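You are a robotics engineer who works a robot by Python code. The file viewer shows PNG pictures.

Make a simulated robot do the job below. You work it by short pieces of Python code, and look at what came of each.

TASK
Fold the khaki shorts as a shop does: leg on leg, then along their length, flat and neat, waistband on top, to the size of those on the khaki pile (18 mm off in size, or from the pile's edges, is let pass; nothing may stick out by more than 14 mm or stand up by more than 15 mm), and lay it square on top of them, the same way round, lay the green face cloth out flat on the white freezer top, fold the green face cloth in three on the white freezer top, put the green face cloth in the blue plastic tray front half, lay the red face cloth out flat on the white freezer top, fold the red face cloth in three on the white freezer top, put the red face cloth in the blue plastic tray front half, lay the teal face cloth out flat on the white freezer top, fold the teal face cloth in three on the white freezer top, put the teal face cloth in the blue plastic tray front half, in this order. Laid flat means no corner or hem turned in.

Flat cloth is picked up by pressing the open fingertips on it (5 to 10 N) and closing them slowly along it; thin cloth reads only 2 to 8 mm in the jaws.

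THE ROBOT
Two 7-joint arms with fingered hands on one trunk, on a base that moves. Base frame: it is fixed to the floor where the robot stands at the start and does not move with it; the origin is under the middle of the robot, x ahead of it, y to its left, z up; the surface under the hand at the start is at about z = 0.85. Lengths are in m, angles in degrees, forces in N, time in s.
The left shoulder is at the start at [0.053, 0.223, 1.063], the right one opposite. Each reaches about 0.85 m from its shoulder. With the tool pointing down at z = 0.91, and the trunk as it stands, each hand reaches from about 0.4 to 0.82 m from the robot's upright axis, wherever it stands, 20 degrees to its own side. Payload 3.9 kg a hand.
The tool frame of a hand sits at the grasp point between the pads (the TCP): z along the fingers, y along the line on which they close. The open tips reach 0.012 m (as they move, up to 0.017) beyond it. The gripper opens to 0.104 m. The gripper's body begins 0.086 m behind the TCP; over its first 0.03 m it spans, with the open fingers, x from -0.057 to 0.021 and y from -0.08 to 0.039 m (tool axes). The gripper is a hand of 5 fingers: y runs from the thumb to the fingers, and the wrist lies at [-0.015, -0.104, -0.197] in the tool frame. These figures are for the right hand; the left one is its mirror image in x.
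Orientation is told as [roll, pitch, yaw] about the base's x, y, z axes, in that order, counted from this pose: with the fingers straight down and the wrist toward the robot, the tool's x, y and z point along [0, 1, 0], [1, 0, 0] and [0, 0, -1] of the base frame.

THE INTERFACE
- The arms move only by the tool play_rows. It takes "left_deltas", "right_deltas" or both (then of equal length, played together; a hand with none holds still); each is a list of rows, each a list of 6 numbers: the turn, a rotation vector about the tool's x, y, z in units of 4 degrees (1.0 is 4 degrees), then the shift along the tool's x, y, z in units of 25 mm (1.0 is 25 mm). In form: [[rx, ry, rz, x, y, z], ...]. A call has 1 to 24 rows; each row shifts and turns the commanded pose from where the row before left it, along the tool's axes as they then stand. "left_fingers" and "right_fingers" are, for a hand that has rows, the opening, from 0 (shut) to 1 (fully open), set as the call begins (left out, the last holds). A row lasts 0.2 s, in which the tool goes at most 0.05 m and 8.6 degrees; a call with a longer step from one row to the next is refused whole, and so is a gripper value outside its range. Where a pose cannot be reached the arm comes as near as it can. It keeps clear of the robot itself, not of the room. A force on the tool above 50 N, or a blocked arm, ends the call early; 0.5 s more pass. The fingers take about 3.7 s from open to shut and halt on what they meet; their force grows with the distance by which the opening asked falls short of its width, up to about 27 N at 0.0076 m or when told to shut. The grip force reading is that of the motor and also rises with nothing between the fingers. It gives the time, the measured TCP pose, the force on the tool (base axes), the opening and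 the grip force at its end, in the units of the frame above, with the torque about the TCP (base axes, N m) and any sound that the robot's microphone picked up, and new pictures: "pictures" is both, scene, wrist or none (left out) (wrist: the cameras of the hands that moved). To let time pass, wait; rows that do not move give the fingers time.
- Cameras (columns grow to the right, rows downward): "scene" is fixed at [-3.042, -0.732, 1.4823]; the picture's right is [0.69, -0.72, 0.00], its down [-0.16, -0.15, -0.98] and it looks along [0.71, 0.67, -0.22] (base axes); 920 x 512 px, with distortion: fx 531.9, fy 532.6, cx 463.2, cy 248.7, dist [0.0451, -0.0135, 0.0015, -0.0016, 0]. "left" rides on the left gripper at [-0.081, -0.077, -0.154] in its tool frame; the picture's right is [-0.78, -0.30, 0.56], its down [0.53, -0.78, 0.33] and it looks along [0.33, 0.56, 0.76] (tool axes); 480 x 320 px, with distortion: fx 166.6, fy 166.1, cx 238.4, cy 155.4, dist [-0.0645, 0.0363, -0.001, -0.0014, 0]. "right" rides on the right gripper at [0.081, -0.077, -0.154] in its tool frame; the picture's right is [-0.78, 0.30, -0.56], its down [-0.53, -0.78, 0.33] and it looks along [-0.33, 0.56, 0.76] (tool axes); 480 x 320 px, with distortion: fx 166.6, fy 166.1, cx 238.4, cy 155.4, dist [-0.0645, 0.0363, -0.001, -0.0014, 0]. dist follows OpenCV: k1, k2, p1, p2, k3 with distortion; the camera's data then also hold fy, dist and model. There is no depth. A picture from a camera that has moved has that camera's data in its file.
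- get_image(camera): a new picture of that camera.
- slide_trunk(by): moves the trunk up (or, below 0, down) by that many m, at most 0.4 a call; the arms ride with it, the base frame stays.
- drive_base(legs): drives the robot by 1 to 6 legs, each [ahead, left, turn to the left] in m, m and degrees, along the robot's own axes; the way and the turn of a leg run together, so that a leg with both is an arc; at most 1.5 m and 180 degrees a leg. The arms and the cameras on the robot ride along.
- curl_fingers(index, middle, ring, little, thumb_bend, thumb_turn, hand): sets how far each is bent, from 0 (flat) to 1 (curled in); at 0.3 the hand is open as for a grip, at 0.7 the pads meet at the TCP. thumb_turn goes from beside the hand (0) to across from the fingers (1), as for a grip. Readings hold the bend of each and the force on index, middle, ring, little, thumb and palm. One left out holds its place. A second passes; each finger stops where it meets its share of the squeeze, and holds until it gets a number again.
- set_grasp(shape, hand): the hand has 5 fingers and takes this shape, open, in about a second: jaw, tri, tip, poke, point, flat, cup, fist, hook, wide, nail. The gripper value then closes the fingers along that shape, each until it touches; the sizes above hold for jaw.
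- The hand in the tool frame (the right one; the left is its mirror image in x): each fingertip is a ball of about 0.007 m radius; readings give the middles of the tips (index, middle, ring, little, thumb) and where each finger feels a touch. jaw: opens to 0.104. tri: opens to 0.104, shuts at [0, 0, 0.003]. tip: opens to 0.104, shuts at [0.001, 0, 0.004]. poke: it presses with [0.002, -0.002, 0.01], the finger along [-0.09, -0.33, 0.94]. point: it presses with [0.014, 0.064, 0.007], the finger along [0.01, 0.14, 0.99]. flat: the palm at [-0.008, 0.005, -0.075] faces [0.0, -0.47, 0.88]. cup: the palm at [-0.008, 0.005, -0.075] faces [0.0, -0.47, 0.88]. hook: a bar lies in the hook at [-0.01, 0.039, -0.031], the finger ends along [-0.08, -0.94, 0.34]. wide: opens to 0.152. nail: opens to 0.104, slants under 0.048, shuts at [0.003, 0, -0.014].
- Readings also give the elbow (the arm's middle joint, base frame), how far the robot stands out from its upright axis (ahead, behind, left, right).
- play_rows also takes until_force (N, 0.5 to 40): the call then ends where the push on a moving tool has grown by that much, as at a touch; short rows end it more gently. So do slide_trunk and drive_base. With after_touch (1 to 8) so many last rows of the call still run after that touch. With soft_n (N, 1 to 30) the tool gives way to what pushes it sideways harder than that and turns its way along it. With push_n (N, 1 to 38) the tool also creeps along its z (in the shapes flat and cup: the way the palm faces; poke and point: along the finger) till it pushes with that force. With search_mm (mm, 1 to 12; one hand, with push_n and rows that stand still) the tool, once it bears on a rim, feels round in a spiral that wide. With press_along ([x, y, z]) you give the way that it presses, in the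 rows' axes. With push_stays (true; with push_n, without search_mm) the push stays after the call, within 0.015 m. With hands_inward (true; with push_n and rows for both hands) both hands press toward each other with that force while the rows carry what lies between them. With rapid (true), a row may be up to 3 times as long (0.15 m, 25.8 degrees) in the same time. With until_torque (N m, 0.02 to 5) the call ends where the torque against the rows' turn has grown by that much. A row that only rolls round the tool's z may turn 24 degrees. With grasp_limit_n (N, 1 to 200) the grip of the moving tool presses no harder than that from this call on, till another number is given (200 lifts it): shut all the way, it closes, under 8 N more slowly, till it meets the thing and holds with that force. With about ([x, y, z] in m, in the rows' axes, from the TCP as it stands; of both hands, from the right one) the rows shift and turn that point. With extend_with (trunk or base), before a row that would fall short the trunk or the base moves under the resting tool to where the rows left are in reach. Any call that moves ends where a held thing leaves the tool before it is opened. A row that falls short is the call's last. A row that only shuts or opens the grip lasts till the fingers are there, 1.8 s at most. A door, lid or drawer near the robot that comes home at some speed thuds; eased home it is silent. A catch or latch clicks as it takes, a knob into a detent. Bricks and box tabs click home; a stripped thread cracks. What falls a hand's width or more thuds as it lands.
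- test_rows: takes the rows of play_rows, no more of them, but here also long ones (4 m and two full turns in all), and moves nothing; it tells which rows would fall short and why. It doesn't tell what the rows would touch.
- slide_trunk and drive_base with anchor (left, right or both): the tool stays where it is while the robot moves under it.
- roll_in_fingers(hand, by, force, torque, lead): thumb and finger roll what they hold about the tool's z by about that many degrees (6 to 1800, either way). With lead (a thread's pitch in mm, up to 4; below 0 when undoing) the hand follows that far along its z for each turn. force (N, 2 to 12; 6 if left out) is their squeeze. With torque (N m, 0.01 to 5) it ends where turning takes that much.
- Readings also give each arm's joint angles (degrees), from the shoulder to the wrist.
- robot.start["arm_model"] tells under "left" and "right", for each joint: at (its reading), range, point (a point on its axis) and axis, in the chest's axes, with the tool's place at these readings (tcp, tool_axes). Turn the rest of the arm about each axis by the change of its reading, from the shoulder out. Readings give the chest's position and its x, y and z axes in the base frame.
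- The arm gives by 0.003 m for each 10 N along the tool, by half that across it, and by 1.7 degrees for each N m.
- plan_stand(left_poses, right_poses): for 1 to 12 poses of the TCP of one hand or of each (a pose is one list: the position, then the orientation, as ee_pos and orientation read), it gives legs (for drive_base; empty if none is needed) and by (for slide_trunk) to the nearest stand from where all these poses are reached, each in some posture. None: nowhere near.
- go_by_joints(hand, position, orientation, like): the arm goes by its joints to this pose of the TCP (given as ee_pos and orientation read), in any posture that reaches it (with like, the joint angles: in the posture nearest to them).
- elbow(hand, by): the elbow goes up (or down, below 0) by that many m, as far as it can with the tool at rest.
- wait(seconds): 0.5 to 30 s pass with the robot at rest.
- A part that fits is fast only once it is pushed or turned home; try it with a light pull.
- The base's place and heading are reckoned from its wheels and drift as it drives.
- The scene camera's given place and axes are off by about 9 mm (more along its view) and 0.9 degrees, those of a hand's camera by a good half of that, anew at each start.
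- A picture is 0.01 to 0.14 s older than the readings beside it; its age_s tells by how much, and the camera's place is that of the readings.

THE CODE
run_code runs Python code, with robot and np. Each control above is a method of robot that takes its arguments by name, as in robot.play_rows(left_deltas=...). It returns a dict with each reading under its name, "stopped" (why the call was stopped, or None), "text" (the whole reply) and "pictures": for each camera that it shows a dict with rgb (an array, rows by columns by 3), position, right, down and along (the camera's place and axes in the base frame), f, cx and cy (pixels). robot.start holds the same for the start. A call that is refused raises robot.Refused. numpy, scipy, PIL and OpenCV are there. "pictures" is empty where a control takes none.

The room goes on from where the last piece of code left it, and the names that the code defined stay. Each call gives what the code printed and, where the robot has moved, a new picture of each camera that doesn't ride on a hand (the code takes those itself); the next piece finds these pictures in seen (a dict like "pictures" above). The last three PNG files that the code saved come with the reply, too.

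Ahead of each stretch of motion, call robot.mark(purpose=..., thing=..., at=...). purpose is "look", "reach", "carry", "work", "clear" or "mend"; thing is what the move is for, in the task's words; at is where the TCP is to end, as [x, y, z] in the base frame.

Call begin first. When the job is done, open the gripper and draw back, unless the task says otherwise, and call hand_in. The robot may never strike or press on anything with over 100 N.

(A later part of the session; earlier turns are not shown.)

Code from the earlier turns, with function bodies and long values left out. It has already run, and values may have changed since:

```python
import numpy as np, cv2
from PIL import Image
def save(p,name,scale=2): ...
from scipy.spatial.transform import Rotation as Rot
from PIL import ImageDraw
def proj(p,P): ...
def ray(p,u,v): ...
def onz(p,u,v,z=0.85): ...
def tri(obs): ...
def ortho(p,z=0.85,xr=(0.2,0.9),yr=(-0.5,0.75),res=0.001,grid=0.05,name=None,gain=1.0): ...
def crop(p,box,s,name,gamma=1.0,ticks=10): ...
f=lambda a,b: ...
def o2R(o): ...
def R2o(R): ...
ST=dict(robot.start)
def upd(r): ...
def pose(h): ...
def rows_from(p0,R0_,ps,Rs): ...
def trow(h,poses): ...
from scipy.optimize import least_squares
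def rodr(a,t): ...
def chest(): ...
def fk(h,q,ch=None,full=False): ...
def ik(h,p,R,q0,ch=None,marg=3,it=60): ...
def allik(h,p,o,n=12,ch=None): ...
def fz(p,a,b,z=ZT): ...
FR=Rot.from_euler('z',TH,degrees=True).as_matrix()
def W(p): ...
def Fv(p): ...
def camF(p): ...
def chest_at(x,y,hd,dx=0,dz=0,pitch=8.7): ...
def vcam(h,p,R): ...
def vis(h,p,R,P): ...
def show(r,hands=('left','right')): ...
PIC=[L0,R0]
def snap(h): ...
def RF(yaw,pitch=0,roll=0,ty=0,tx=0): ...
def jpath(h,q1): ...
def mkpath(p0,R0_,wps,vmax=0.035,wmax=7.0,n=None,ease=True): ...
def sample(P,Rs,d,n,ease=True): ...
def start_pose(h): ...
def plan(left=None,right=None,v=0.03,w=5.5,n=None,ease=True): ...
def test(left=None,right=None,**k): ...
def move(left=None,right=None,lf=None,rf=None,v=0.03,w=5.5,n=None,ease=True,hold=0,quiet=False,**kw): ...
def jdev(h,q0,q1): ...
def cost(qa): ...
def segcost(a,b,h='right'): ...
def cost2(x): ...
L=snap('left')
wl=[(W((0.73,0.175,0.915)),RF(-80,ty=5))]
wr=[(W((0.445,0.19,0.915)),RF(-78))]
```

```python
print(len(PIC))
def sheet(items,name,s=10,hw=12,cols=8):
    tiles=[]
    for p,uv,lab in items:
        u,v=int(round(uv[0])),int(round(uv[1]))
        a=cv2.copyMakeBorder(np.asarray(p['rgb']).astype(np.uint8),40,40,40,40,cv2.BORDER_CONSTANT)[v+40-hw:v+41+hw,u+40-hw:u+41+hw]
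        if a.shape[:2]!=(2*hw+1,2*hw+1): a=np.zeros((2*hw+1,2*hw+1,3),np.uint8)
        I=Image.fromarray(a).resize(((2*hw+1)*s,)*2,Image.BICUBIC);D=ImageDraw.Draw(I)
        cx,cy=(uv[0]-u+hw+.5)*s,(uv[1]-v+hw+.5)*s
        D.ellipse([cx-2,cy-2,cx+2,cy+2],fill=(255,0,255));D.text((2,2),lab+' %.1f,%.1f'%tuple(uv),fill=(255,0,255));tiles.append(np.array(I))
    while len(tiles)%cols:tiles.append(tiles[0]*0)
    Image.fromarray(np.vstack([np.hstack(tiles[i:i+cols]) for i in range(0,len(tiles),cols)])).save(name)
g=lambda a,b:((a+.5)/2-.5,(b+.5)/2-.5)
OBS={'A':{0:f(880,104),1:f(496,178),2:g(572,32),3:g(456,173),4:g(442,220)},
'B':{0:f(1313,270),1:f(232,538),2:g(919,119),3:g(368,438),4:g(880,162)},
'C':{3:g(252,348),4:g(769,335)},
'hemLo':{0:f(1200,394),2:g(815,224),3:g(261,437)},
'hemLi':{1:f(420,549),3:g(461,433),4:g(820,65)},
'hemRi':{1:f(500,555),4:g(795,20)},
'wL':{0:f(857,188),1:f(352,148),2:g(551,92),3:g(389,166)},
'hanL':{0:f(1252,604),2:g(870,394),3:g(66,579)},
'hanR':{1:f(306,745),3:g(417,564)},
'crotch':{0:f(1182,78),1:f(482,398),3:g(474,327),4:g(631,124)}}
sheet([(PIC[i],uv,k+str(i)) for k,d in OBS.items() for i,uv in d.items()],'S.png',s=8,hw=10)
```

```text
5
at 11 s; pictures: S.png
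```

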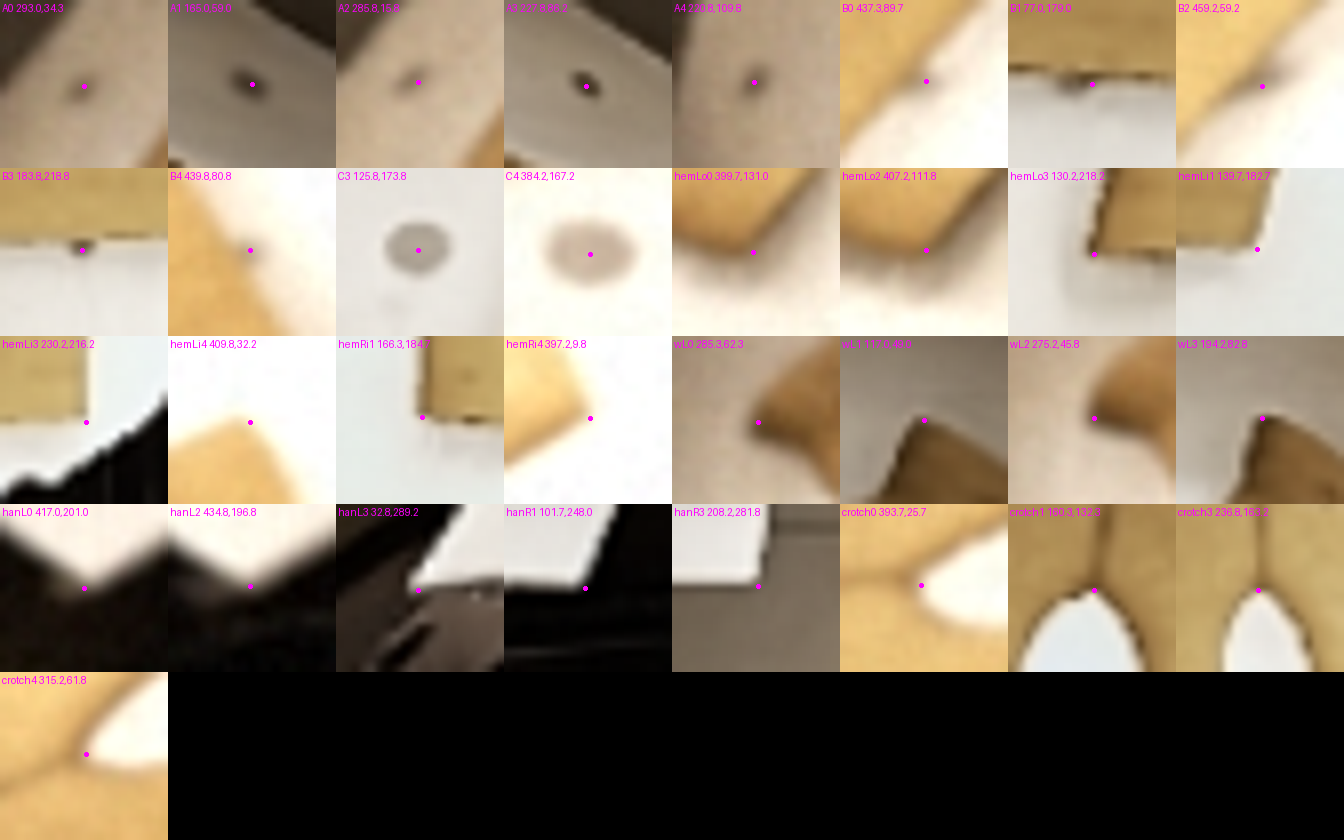

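```python
def adj(k,i,du,dv): OBS[k][i]=(OBS[k][i][0]+du/8,OBS[k][i][1]+dv/8)
adj('A',0,-4,2);adj('A',1,-3,0);adj('A',2,-7,-1);adj('A',3,-2,-2);adj('B',1,-15,0);adj('B',0,-4,-2);adj('B',2,4,-8);adj('B',3,0,-3);adj('C',3,0,-3);adj('hemLi',4,-4,-7);adj('hemRi',1,0,4);adj('hemRi',4,0,-3);adj('hanL',3,-7,-2);adj('hanR',3,0,-2);adj('hanR',1,-2,0)
for i,p in enumerate(PIC): p['stand']=0 if i<2 else 1
STAND=1
CAL={'left':np.zeros(6),'right':np.zeros(6)};DRIFT={0:np.zeros(3),1:np.zeros(3)}
def corr(p,cal=None,drift=None,ref=None):
    "corrected camera, in freezer frame as the current stand reckons it"
    c=(cal or CAL)[p['hand']];D=drift or DRIFT;ref=STAND if ref is None else ref
    C=np.array([p['right'],p['down'],p['along']]).T
    pos=p['position']+C@c[:3];C=C@Rot.from_rotvec(c[3:]).as_matrix()
    d=D[p['stand']]-D[ref];Rz=Rot.from_euler('z',d[2]).as_matrix();c0=np.array([0.55,0.25,0])
    pos=Rz@(pos-c0)+c0+[d[0],d[1],0];C=Rz@C
    q=dict(p);q.update(position=Fv(pos),right=Fv(C[:,0]),down=Fv(C[:,1]),along=Fv(C[:,2]));return q
PTS={};PLANE=['A','B','C'];ZPRI=(0.853,0.01)
def bundle(verbose=True):
    global ZTOP
    ks=list(OBS);ss=[s for s in sorted(DRIFT) if s!=STAND]
    X0=[tri([(corr(PIC[i]),*uv) for i,uv in OBS[k].items()])[0] for k in ks]
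    def un(x):
        D={STAND:np.zeros(3)};D.update({s:x[13+3*j:16+3*j] for j,s in enumerate(ss)})
        return {'left':x[:6],'right':x[6:12]},x[12],D,x[13+3*len(ss):].reshape(-1,3)
    def res(x):
        cal,z,D,X=un(x);r=[];cams={}
        for k,Xk in zip(ks,X):
            for i,uv in OBS[k].items():
                if i not in cams:cams[i]=corr(PIC[i],cal,D)
                r+=list((proj(cams[i],Xk)-uv)/(0.5 if k in PLANE else 0.9))
            if k in PLANE:r.append((Xk[2]-z)/0.0003)
        for h in cal:r+=list(cal[h][:3]/0.003)+list(cal[h][3:]/0.006)
        S_=sorted(D)
        for a,b in zip(S_,S_[1:]):r+=list((D[a]-D[b])/[0.004,0.004,0.006])
        r.append((z-ZPRI[0])/ZPRI[1]);return np.array(r)
    o=least_squares(res,np.r_[CAL['left'],CAL['right'],ZPRI[0],np.zeros(3*len(ss)),np.ravel(X0)],x_scale=0.003,loss='soft_l1',f_scale=2)
    cal,ZTOP,D,X=un(o.x);CAL.update(cal);DRIFT.update(D);PTS.update(zip(ks,X))
    print('z',ZTOP,'cal',{h:np.round(np.r_[c[:3]*1000,np.degrees(c[3:])],2) for h,c in CAL.items()},{s:np.round(d*[1000,1000,57.3],1) for s,d in D.items()})
    if verbose:
        for k in ks:print(k,PTS[k],{i:tuple(np.round(proj(corr(PIC[i]),PTS[k])-uv,1).tolist()) for i,uv in OBS[k].items()})
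bundle()
print('sill',tri([(corr(PIC[0]),*f(566,36)),(corr(PIC[4]),*g(151,258))]))
print('sill R',tri([(corr(PIC[1]),*f(1127,382)),(corr(PIC[3]),*g(821,288))]))
```

```text
z 0.8503193273084463 cal {'left': array([-2.81,  3.72,  4.46, -0.  , -0.43, -0.01]), 'right': array([ 3.31,  1.59, -2.1 , -0.2 ,  0.13, -0.16])} {1: array([0., 0., 0.]), 0: array([-2.8,  1.9,  0.1])}
A [0.83   0.0861 0.8503] {0: (0.5, -0.0), 1: (-0.1, -0.2), 2: (-0.3, -0.1), 3: (0.3, -0.0), 4: (0.1, 0.2)}
B [0.4311 0.1144 0.8504] {0: (0.1, 0.4), 1: (-0.1, -0.1), 2: (0.1, 0.1), 3: (0.2, 0.1), 4: (-0.3, -0.1)}
C [0.4851 0.236  0.8503] {3: (-0.0, -0.3), 4: (0.1, -0.1)}
hemLo [0.4143 0.2023 0.8602] {0: (-1.1, -0.2), 2: (0.5, 0.0), 3: (0.1, 0.4)}
hemLi [0.4541 0.0134 0.851 ] {1: (0.0, 0.1), 3: (-0.3, -0.1), 4: (-0.1, -0.1)}
hemRi [ 0.466  -0.0409  0.8516] {1: (0.3, -0.5), 4: (0.3, 0.2)}
wL [0.754  0.1817 0.8612] {0: (-0.8, 0.1), 1: (-0.4, 0.9), 2: (-0.8, -0.7), 3: (0.2, 0.5)}
hanL [0.3242 0.2691 0.8287] {0: (0.8, -0.9), 2: (-0.7, 0.5), 3: (0.0, 0.2)}
hanR [0.3258 0.0296 0.8301] {1: (0.0, -0.1), 3: (-0.0, 0.2)}
crotch [0.5872 0.0147 0.8509] {0: (-0.2, -0.5), 1: (-0.2, 0.3), 3: (0.2, -0.1), 4: (0.2, 0.5)}
sill (array([0.8533, 0.2791, 1.0986]), [array([ 3.9, -3.9]), array([-5.5,  7.2])])
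sill R (array([ 0.9217, -0.8037,  1.0826]), [array([-0.4,  0.5]), array([ 0.5, -0.4])])
at 11 s; pictures: none, as the robot has not moved
```

```python
ZT=0.8503
wl=[(W((0.731,0.170,0.895)),RF(-82,ty=5))];wr=[(W((0.441,0.194,0.895)),RF(-80))]
r=move(wl,wr,lf=0.3,rf=0.3)
print(ST['left_fingertips'],ST['right_fingertips'],ST['chest position'])
def snap(h):
    p=robot.get_image(camera=h)['pictures'][h];p=dict(p);p['hand']=h;p['pose']=pose(h);p['t']=ST['t'];p['stand']=STAND;p['tips']=np.array(ST[h+'_fingertips']);p['id']=len(PIC);PIC.append(p);return p
def tipsF(h):
    p,R=pose(h);return (p+np.array(ST[h+'_fingertips'])@R.T)@FR
def savem(p,name,pts=None,scale=2,gamma=1.0):
    a=(255*(np.asarray(p['rgb'])/255.)**gamma).astype(np.uint8)
    I=Image.fromarray(a).resize((480*scale,320*scale),Image.LANCZOS);D=ImageDraw.Draw(I)
    if pts is not None:
        for uv in proj(corr(p),np.array(pts)):
            x,y=(uv+.5)*scale;D.ellipse([x-2,y-2,x+2,y+2],fill=(255,0,255))
    I.save(name)
L=snap('left');R=snap('right')
savem(L,'L.png',np.vstack([list(PTS.values()),tipsF('left'),tipsF('right')]),3,0.8);savem(R,'R.png',np.vstack([list(PTS.values()),tipsF('left'),tipsF('right')]),3,0.8)
```

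```text
t 15.1 stopped None
left F [0.7313 0.171  0.8949] oF [  4.9   0.1 -82. ] force [0.0, -0.1, 0.1] open 0.0317 grip 0.1 ff [0.0, 0.0, 0.1, 0.1, 0.0, 0.0] q [115.4, 27.3, -86.5, 57.8, 113.0, -69.8, -41.6] elb [0.372, 0.556, 1.034]
right F [0.4402 0.1936 0.8959] oF [ -0.1  -0.3 -79.7] force [0.4, -0.1, -0.1] open 0.0314 grip 0.0 ff [0.0, 0.0, 0.0, 0.1, 0.0, 0.0] q [140.5, -14.3, -99.6, 87.2, -66.2, 110.9, -19.7] elb [0.334, 0.077, 1.158]
   left joints allow a turn about the tool's z of : [30.0, -120.0]
   right joints allow a turn about the tool's z of : [10.0, -150.0]
[[-0.0065, 0.0214, 0.0035], [0.0107, 0.0217, 0.0028], [0.0274, 0.0242, -0.0005], [0.0423, 0.0248, -0.0117], [0.0001, -0.023, 0.0029]] [[0.0055, 0.0229, 0.0046], [-0.0108, 0.0233, 0.0044], [-0.0272, 0.0233, 0.0002], [-0.0417, 0.025, -0.0121], [-0.0001, -0.0241, 0.0025]] [0.0409, 0.2022, 0.9911]
at 15 s; pictures: scene, L.png, R.png
```

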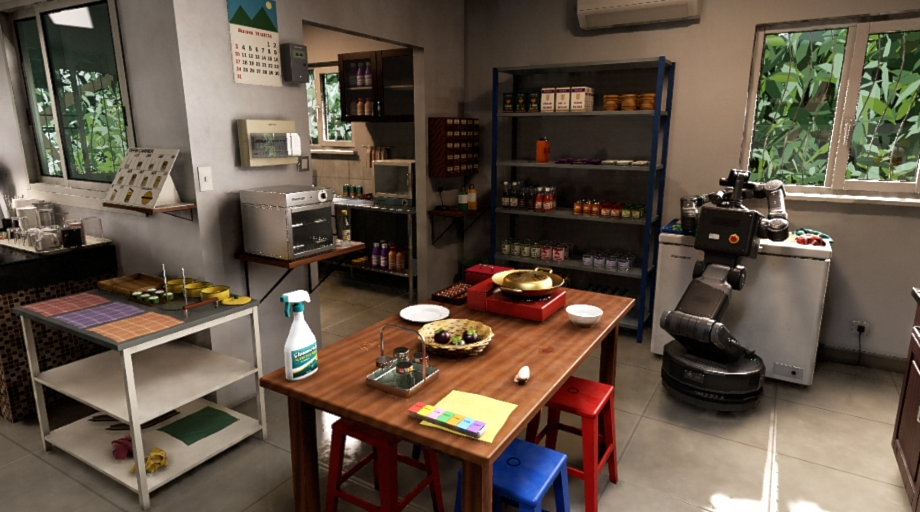

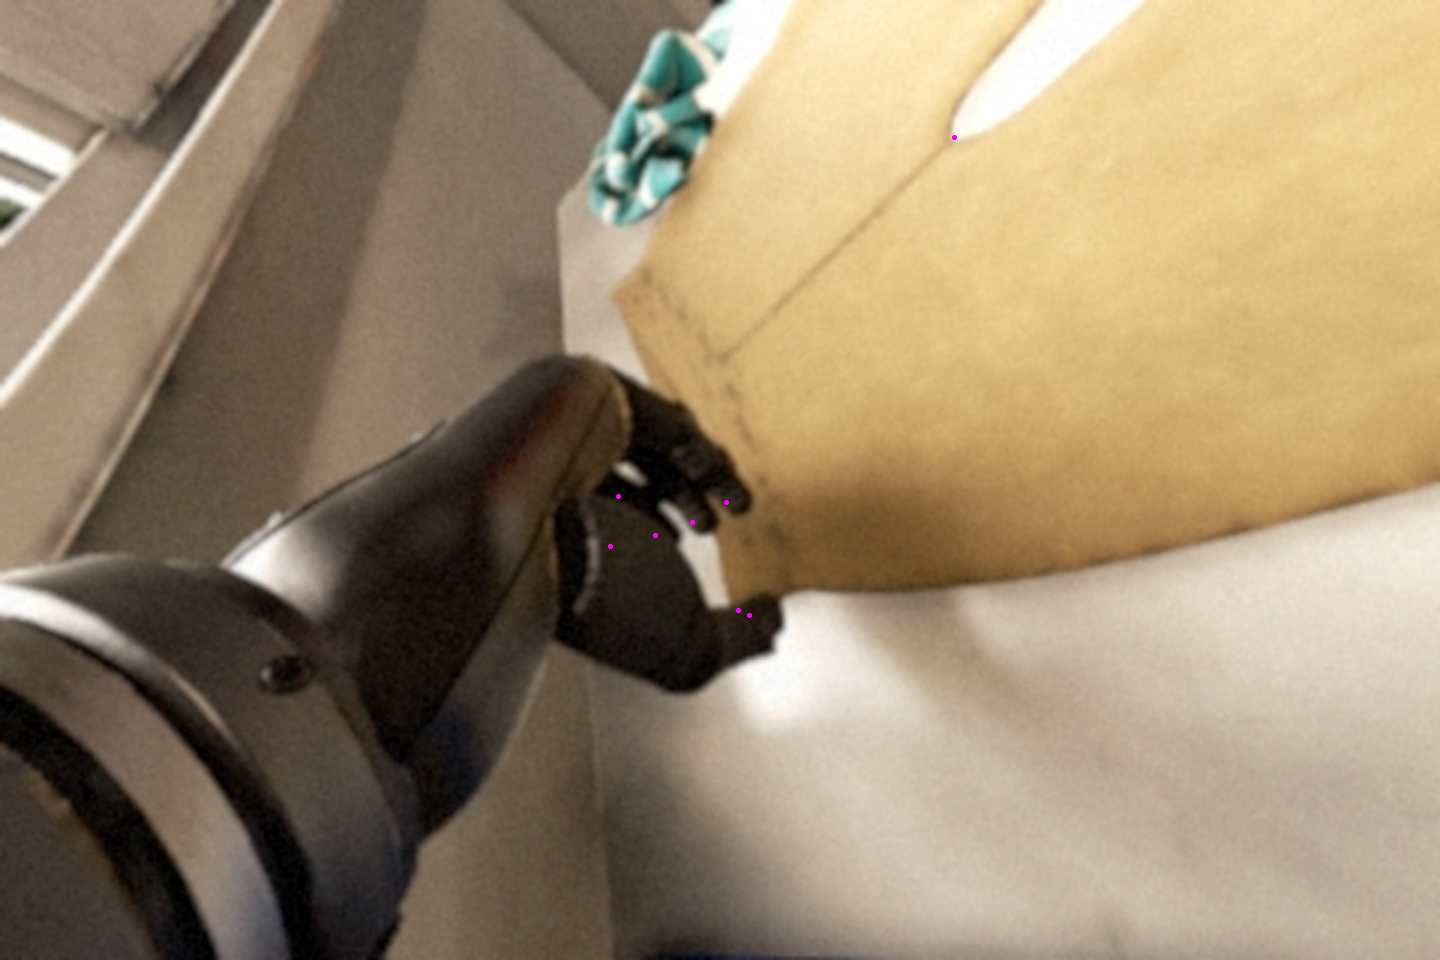

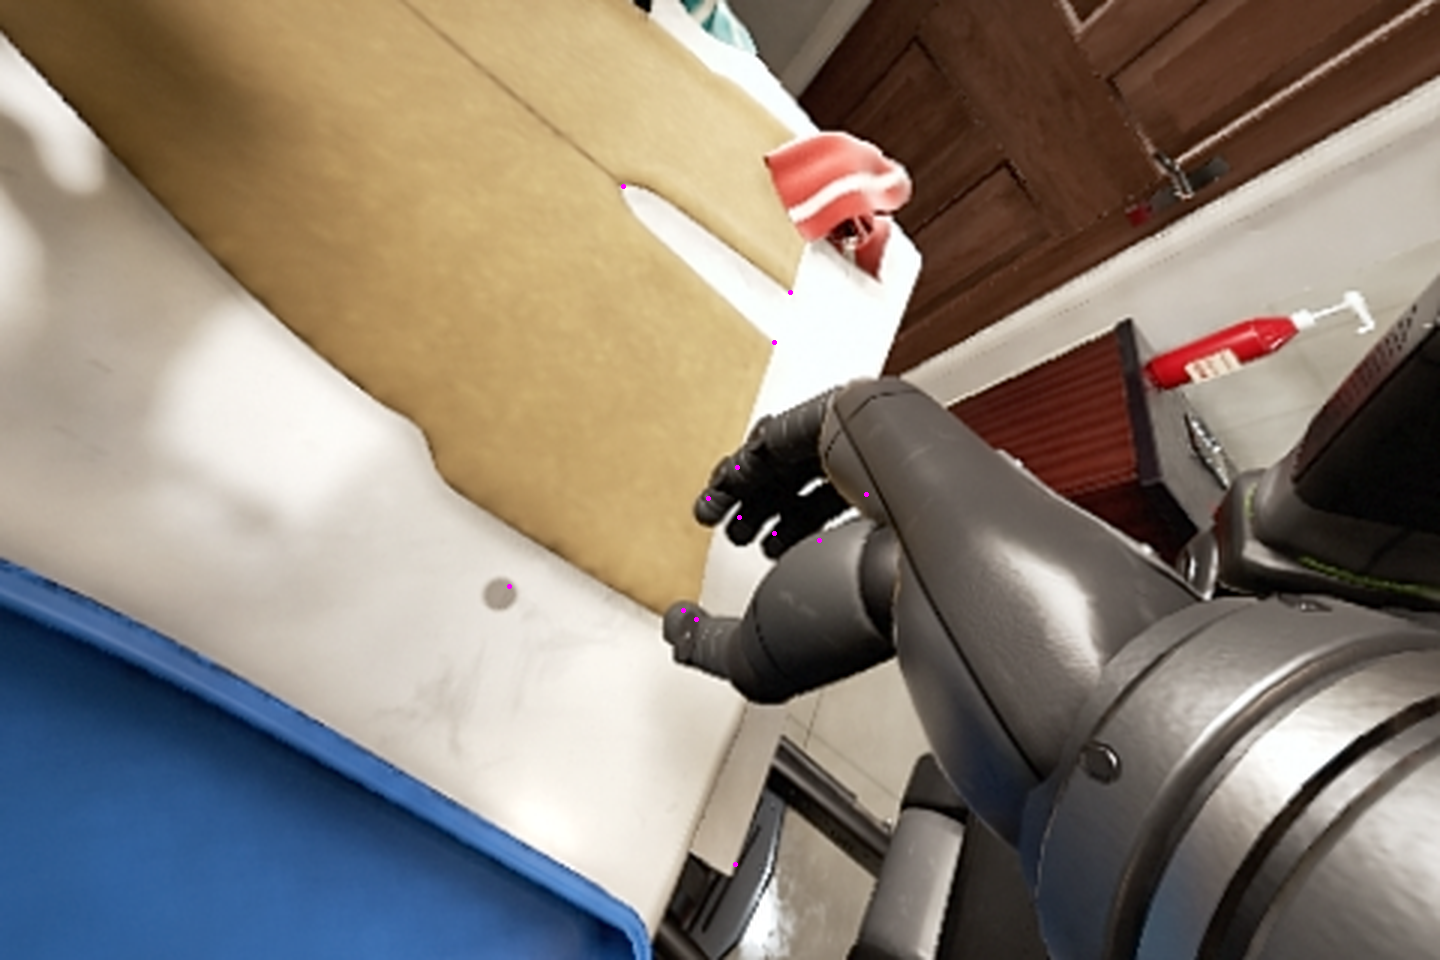

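```python
OBS['C'][6]=f(500,593);OBS['crotch'][6]=f(623,185);OBS['crotch'][5]=f(952,140);OBS['hemLi'][6]=f(774,343);OBS['hemRi'][6]=f(790,293);OBS['hanL'][6]=f(731,876)
bundle()
def top(p,name,z=None,xr=(0.33,0.89),yr=(-0.32,0.42),res=0.0007,pts=None,gamma=1.0,grid=0.05):
    q=corr(p)
    if gamma!=1:q['rgb']=(255*(np.asarray(p['rgb'])/255.)**gamma).astype(np.uint8)
    im=ortho(q,z=ZT+0.002 if z is None else z,xr=xr,yr=yr,res=res,grid=grid)
    if pts is not None:
        for P in pts:cv2.circle(im,(int((yr[1]-P[1])/res),int((xr[1]-P[0])/res)),3,(255,0,0),-1)
    if name:Image.fromarray(im).save(name)
    return im
top(L,'L.png',pts=tipsF('left'));top(R,'R.png',pts=tipsF('right'))
print(tipsF('left'),tipsF('right'))
for tx in(-25,25):print(tx,Fv(RF(-90,tx=tx)[:,2]))
```

```text
z 0.8492259857303384 cal {'left': array([-4.85,  5.15,  5.45, -0.02, -0.41, -0.1 ]), 'right': array([ 4.09, -1.2 , -1.  , -0.26, -0.16, -0.3 ])} {1: array([0., 0., 0.]), 0: array([-2. ,  1.4,  0.1])}
A [0.8325 0.0878 0.8492] {0: (0.5, 0.1), 1: (-0.0, -0.2), 2: (-0.2, -0.1), 3: (0.5, -0.1), 4: (0.2, 0.4)}
B [0.433  0.1152 0.8493] {0: (0.1, 0.4), 1: (-0.1, 0.1), 2: (-0.0, -0.3), 3: (0.1, 0.2), 4: (-0.1, 0.2)}
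C [0.4872 0.2374 0.8492] {3: (-0.1, -0.3), 4: (0.0, 0.2), 6: (0.3, -0.1)}
hemLo [0.416  0.203  0.8574] {0: (-1.2, 0.0), 2: (0.4, -0.1), 3: (0.2, 0.6)}
hemLi [0.4564 0.0142 0.8511] {1: (-0.0, 0.0), 3: (-0.1, -0.1), 4: (-0.1, -0.3), 6: (-0.2, 0.2)}
hemRi [ 0.4683 -0.0401  0.8515] {1: (0.3, -0.5), 4: (0.3, 0.1), 6: (-0.1, -0.0)}
wL [0.7564 0.1836 0.8602] {0: (-0.8, 0.3), 1: (-0.3, 0.9), 2: (-0.7, -0.7), 3: (0.2, 0.4)}
hanL [0.3252 0.2706 0.8274] {0: (0.7, -0.6), 2: (-0.8, 0.1), 3: (-0.5, 0.4), 6: (-0.1, -1.1)}
hanR [0.3278 0.03   0.8296] {1: (0.1, -0.2), 3: (-0.1, 0.2)}
crotch [0.5904 0.0148 0.8503] {0: (-0.3, -0.9), 1: (0.3, 0.2), 3: (0.7, -0.2), 4: (-0.1, 0.4), 6: (-0.9, 0.4), 5: (0.7, -0.2)}
[[0.7281 0.1489 0.8908]
 [0.7451 0.151  0.893 ]
 [0.7616 0.1508 0.8977]
 [0.7755 0.1521 0.9101]
 [0.7284 0.1938 0.8921]] [[0.4497 0.172  0.8914]
 [0.4338 0.1687 0.8916]
 [0.4176 0.1658 0.8959]
 [0.4037 0.1616 0.9082]
 [0.4358 0.2173 0.8933]]
-25 [ 0.     -0.4226 -0.9063]
25 [-0.      0.4226 -0.9063]
at 15 s; pictures: L.png, R.png
```

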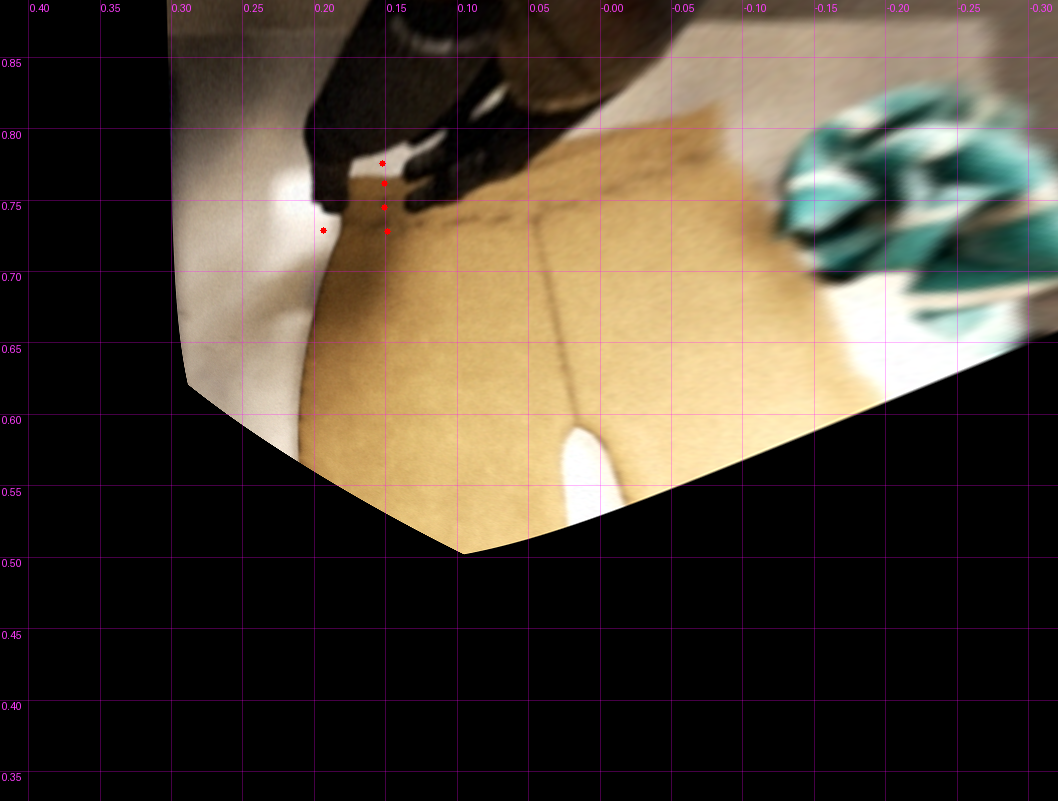

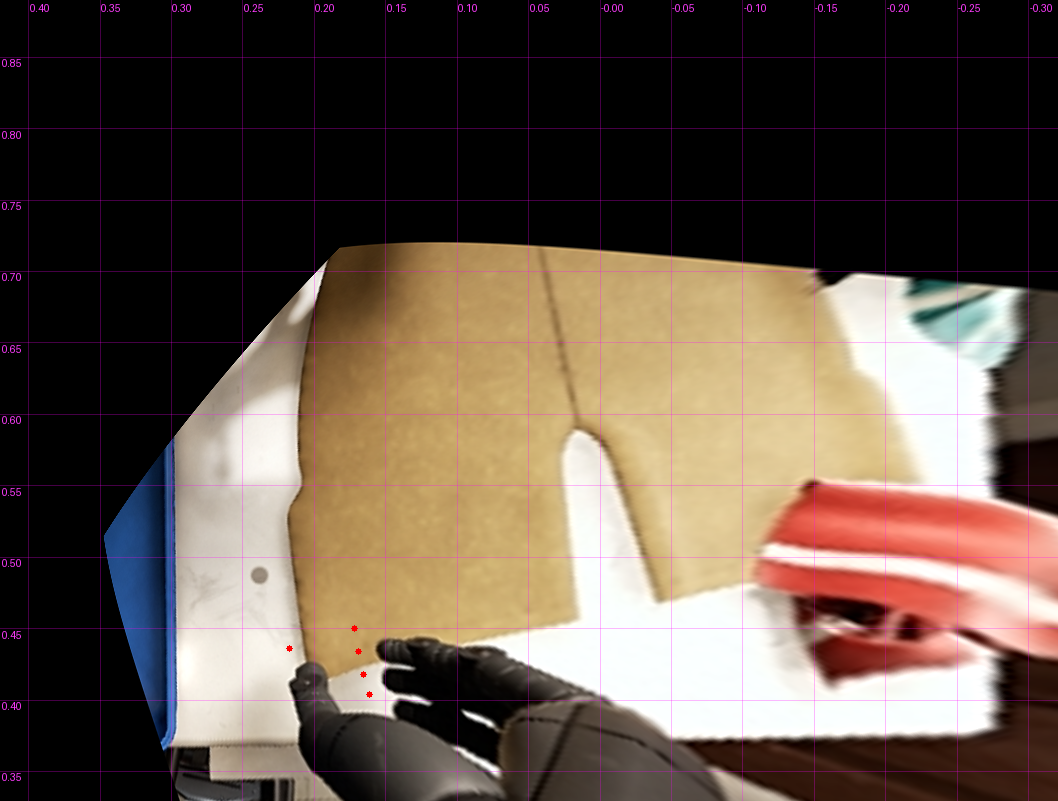

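```python
Z6=[0.]*6
def still(hands,n,lf=None,rf=None,quiet=False,**kw):
    a={h+'_deltas':[Z6]*n for h in hands}
    if lf is not None:a['left_fingers']=lf
    if rf is not None:a['right_fingers']=rf
    r=upd(robot.play_rows(**a,**kw))
    if not quiet:show(r,hands)
    return r
BOTH=('left','right')
r=move([(W((0.735,0.170,0.868)),RF(-82,ty=4))],[(W((0.444,0.196,0.868)),RF(-80))],n=3)
r=still(BOTH,5,push_n=7)
print(tipsF('left'),tipsF('right'))
```

```text
t 16.1 stopped None
left F [0.7349 0.1698 0.8681] oF [  4.3  -0.2 -82. ] force [0.1, 0.0, 0.3] open 0.0317 grip 0.1 ff [0.0, 0.1, 0.0, 0.1, 0.1, 0.0] q [112.5, 27.4, -86.4, 57.7, 112.6, -67.9, -42.8] elb [0.375, 0.556, 1.02]
right F [0.4441 0.1963 0.868 ] oF [  0.2   0.3 -80.2] force [0.4, 0.1, 0.0] open 0.0314 grip 0.1 ff [0.0, 0.1, 0.0, 0.0, 0.0, 0.1] q [135.1, -14.8, -99.5, 87.7, -70.2, 110.8, -16.7] elb [0.348, 0.08, 1.133]
   left joints allow a turn about the tool's z of : [30.0, -120.0]
   right joints allow a turn about the tool's z of : [20.0, -150.0]
t 17.7 stopped None
left F [0.7352 0.1696 0.8636] oF [  4.3  -0.4 -82. ] force [0.4, 0.4, 7.1] open 0.0326 grip 0.0 ff [0.0, 0.0, 0.1, 0.0, 0.0, 0.0] q [111.7, 27.2, -86.1, 57.2, 112.5, -67.6, -43.4] elb [0.375, 0.555, 1.016]
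right F [0.4439 0.1954 0.8625] oF [  0.2  -0.1 -80.3] force [0.2, 0.1, 9.2] open 0.0314 grip 0.1 ff [0.0, 0.0, 0.0, 0.0, 0.1, 0.1] q [134.5, -15.1, -100.2, 87.7, -70.7, 110.5, -16.5] elb [0.349, 0.081, 1.13]
   left_mean force : [0.13, 0.0, 4.27]
   right_mean force : [0.43, -0.01, 4.66]
   left joints allow a turn about the tool's z of : [30.0, -120.0]
   right joints allow a turn about the tool's z of : [230.0, -150.0]
[[0.7325 0.1465 0.86  ]
 [0.7489 0.1498 0.8611]
 [0.7656 0.1494 0.8663]
 [0.7795 0.1509 0.8786]
 [0.7316 0.1941 0.8601]] [[0.4535 0.1747 0.8579]
 [0.4366 0.1718 0.8598]
 [0.421  0.1679 0.8622]
 [0.407  0.1638 0.8745]
 [0.4398 0.2192 0.86  ]]
at 18 s; pictures: scene
```

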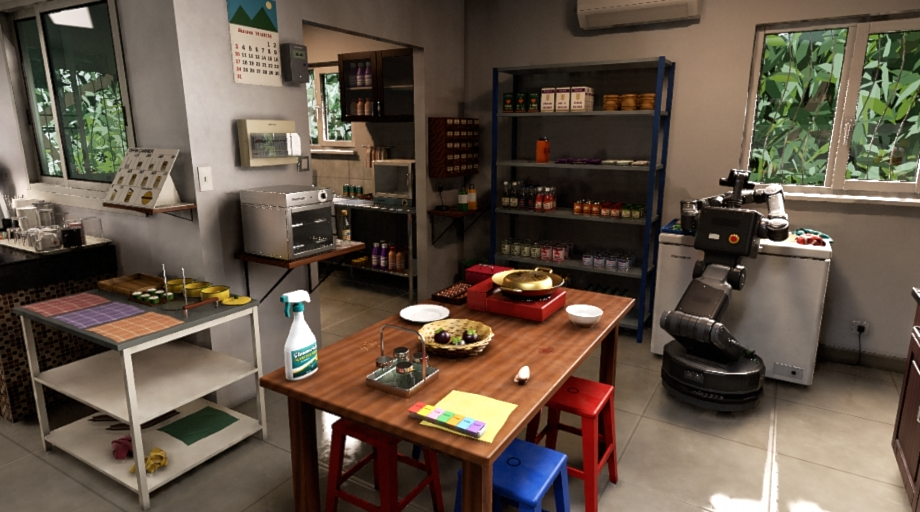

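```python
robot.mark(purpose='work',thing='khaki shorts',at=list(W((0.735,0.17,0.863))))
r=still(BOTH,7,lf=0,rf=0,push_n=7)
print(tipsF('left'),tipsF('right'))
L=snap('left');R=snap('right');savem(L,'L.png',None,3,0.8);savem(R,'R.png',None,3,0.8)
```

```text
t 21.0 stopped None
left F [0.7359 0.1694 0.8655] oF [  4.3  -0.2 -82. ] force [0.7, 0.4, 7.3] open 0.0 grip 26.9 ff [0.1, 0.1, 0.1, 0.1, 0.0, 0.1] q [112.0, 27.0, -86.0, 56.8, 112.3, -68.0, -43.4] elb [0.376, 0.554, 1.017]
right F [0.4431 0.1959 0.8621] oF [  0.2   0.2 -80.3] force [-0.9, 0.1, 5.9] open 0.0 grip 27.3 ff [0.1, 0.0, 0.0, 0.0, 0.0, 0.0] q [134.5, -14.9, -100.0, 88.0, -70.6, 110.3, -16.3] elb [0.35, 0.08, 1.13]
   left_mean force : [0.28, 0.17, 6.96]
   right_mean force : [-0.74, 0.14, 5.87]
   left joints allow a turn about the tool's z of : [30.0, -120.0]
   right joints allow a turn about the tool's z of : [230.0, -150.0]
[[0.7308 0.1619 0.8602]
 [0.7433 0.1654 0.8614]
 [0.7631 0.1733 0.8659]
 [0.7782 0.1735 0.8811]
 [0.7333 0.177  0.8609]] [[0.4502 0.191  0.8578]
 [0.4332 0.1927 0.8589]
 [0.4168 0.1907 0.8602]
 [0.401  0.1869 0.873 ]
 [0.4424 0.1947 0.8623]]
at 21 s; pictures: scene, L.png, R.png
```

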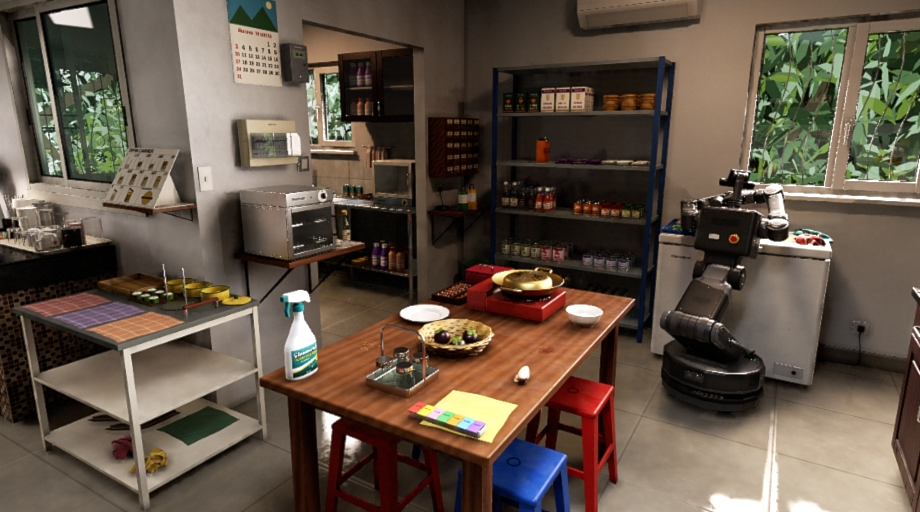

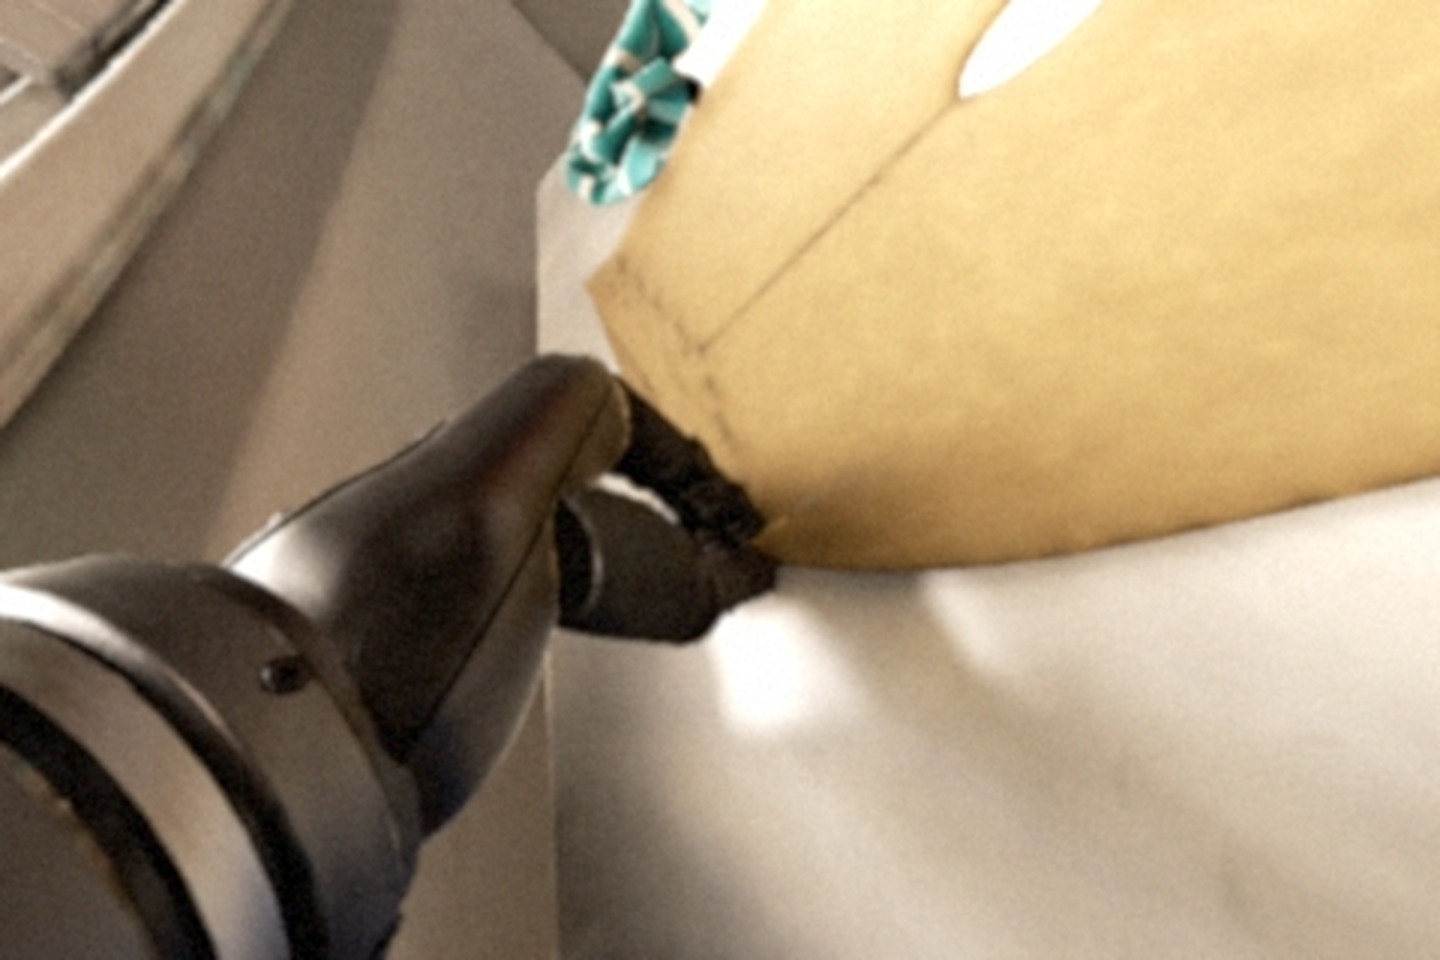

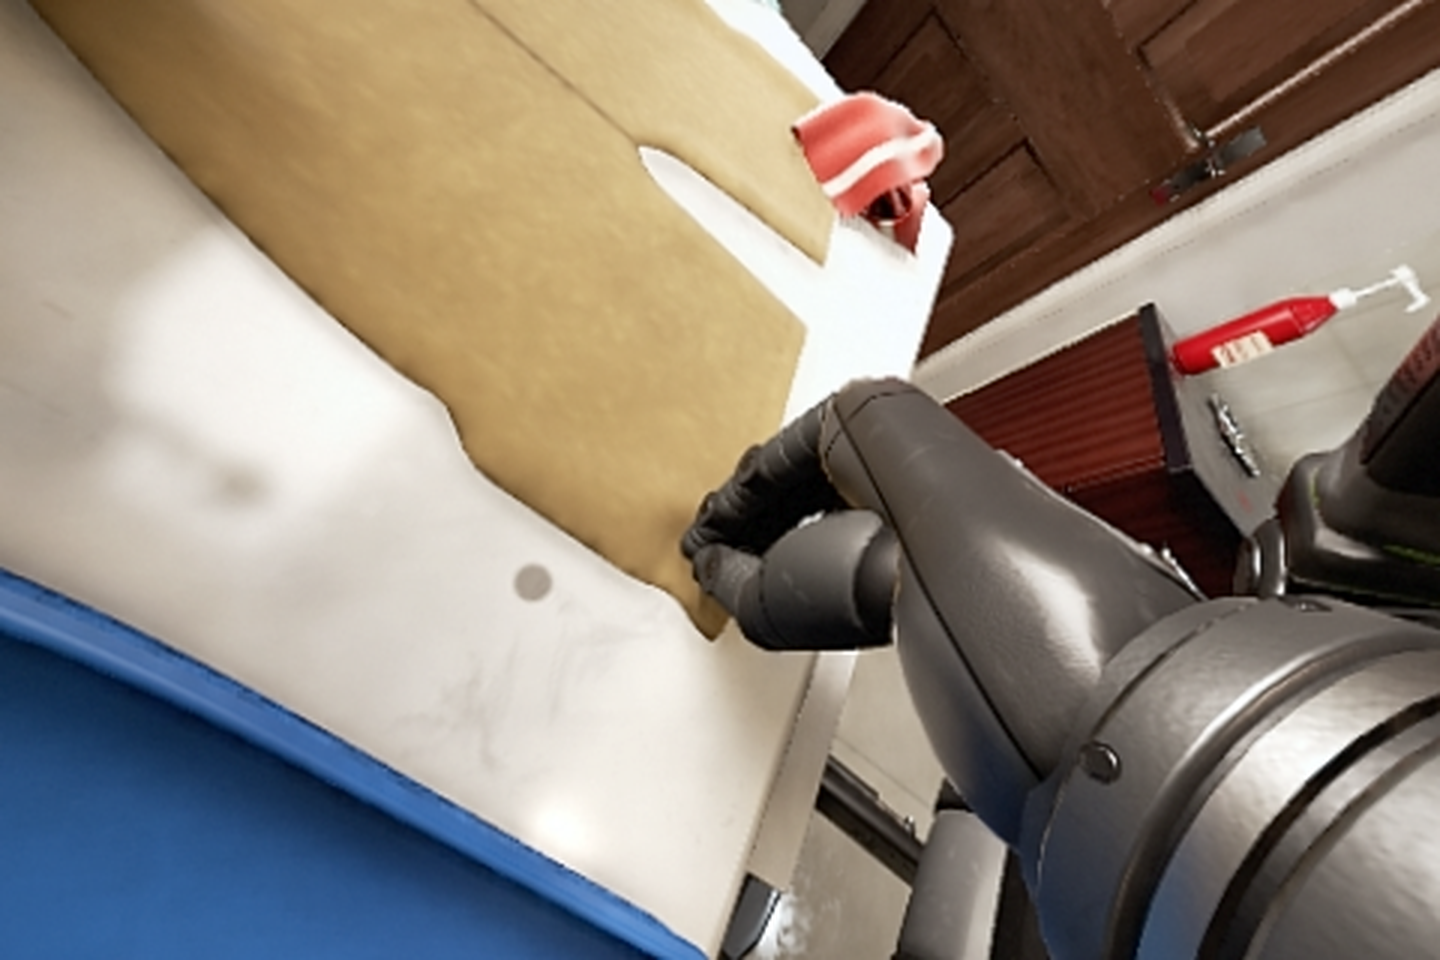

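```python
robot.mark(purpose='work',thing='khaki shorts',at=list(W((0.735,0.17,0.885))))
r=move([(W((0.735,0.170,0.885)),RF(-82,ty=4))],[(W((0.444,0.196,0.885)),RF(-80))],n=3)
print(ST['left_fingertips'],ST['right_fingertips'])
L=snap('left');R=snap('right');crop(L,(180,110,340,240),6,'L.png',0.7);crop(R,(150,110,310,240),6,'R.png',0.8)
```

```text
t 22.1 stopped None
left F [0.7349 0.1704 0.8803] oF [  4.1   0.1 -82.1] force [0.0, -0.3, -0.3] open 0.0 grip 27.3 ff [0.0, 0.0, 0.1, 0.1, 0.1, 0.0] q [113.3, 26.8, -85.3, 56.4, 112.3, -69.9, -42.7] elb [0.375, 0.553, 1.024]
right F [0.4445 0.1965 0.8827] oF [  0.1   0.3 -80.2] force [0.4, 0.1, 0.0] open 0.0 grip 12.4 ff [0.1, 0.1, 0.1, 0.0, 0.1, 0.0] q [136.3, -14.5, -98.2, 86.8, -69.5, 112.3, -17.7] elb [0.345, 0.078, 1.139]
   left joints allow a turn about the tool's z of : [20.0, -110.0]
   right joints allow a turn about the tool's z of : [10.0, -150.0]
[[-0.0075, 0.0088, 0.005], [0.0065, 0.005, 0.0046], [0.0275, 0.0, 0.0017], [0.0436, 0.0019, -0.0124], [-0.0018, -0.0079, 0.0044]] [[0.0058, 0.0074, 0.0034], [-0.0109, 0.0026, 0.0025], [-0.0271, 0.0018, -0.0001], [-0.0419, 0.0038, -0.0124], [-0.0009, 0.0011, -0.0002]]
at 22 s; pictures: scene, L.png, R.png
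```

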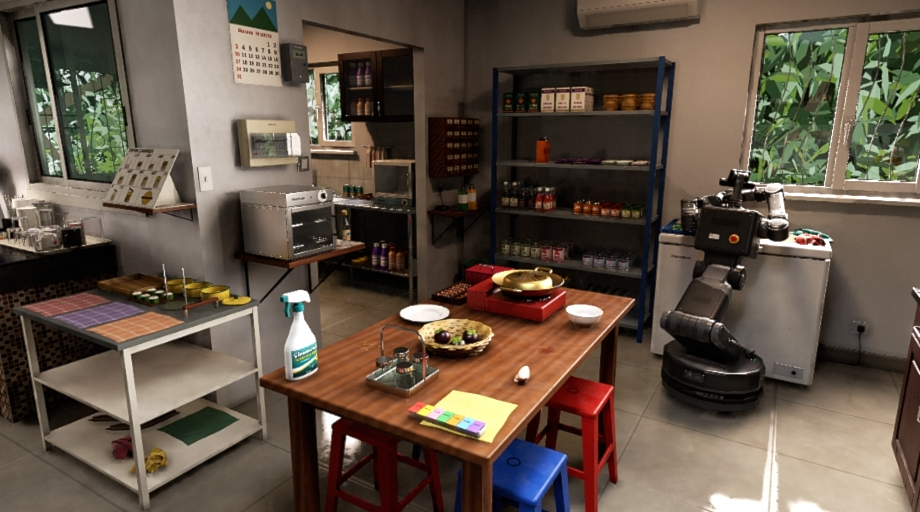

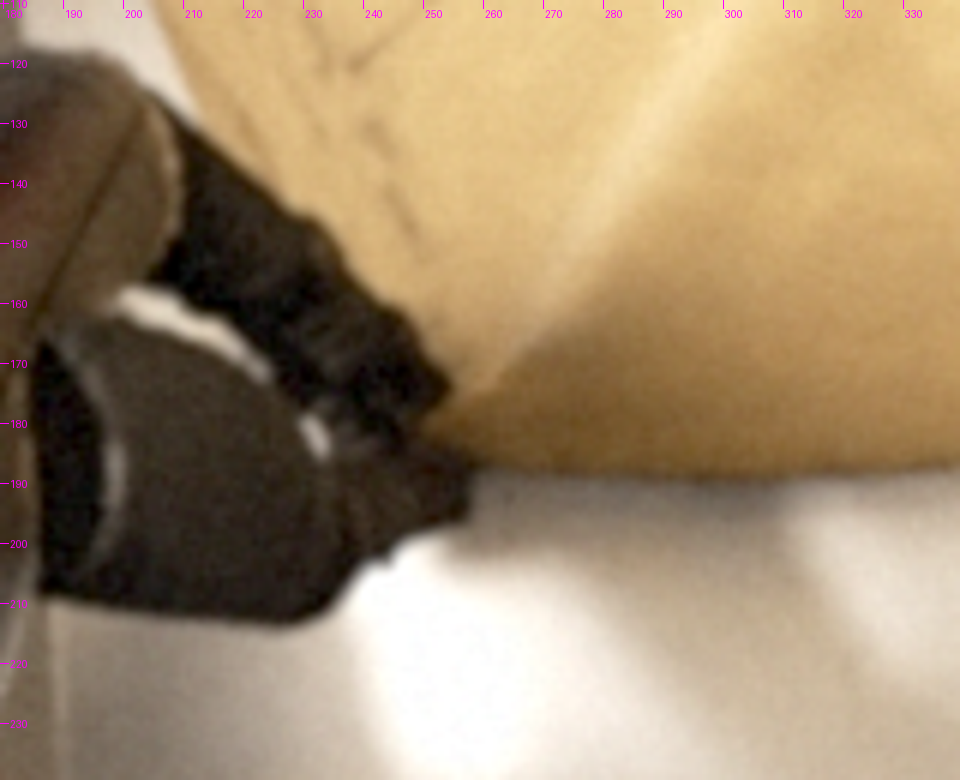

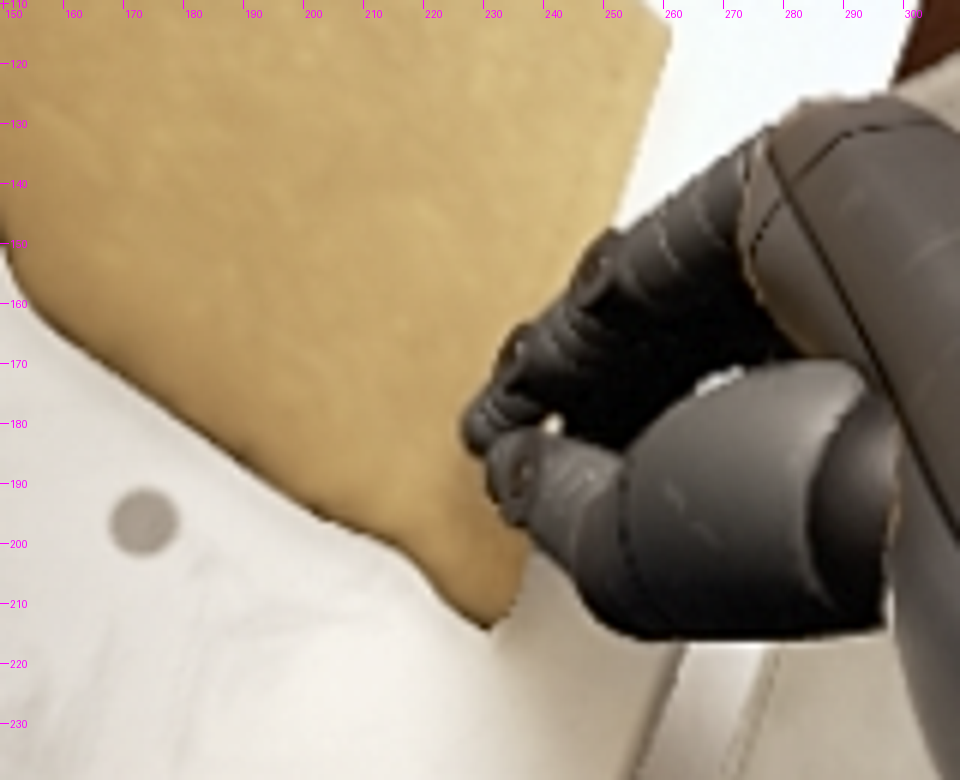

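```python
top(R,'R.png',xr=(0.36,0.62),yr=(-0.08,0.30),res=0.0004,pts=tipsF('right'),grid=0.02)
print(ST['right_ft_torque'],ST['left_ft_torque'])
test(right=[(W((0.444,0.205,0.866)),RF(-80,tx=-4))])
```

```text
[-0.03, 0.06, -0.03] [-0.01, 0.03, -0.03]
1 rows: right hand would fall short: row 1 (row 1: the arm would meet the robot's body; short by 0.009 m and 2.0 degrees; the last pose is in reach with the trunk moved by 0.05 m; with extend_with the robot looks for a place from which the rows are in reach)
right
at 22 s; pictures: scene, R.png
```

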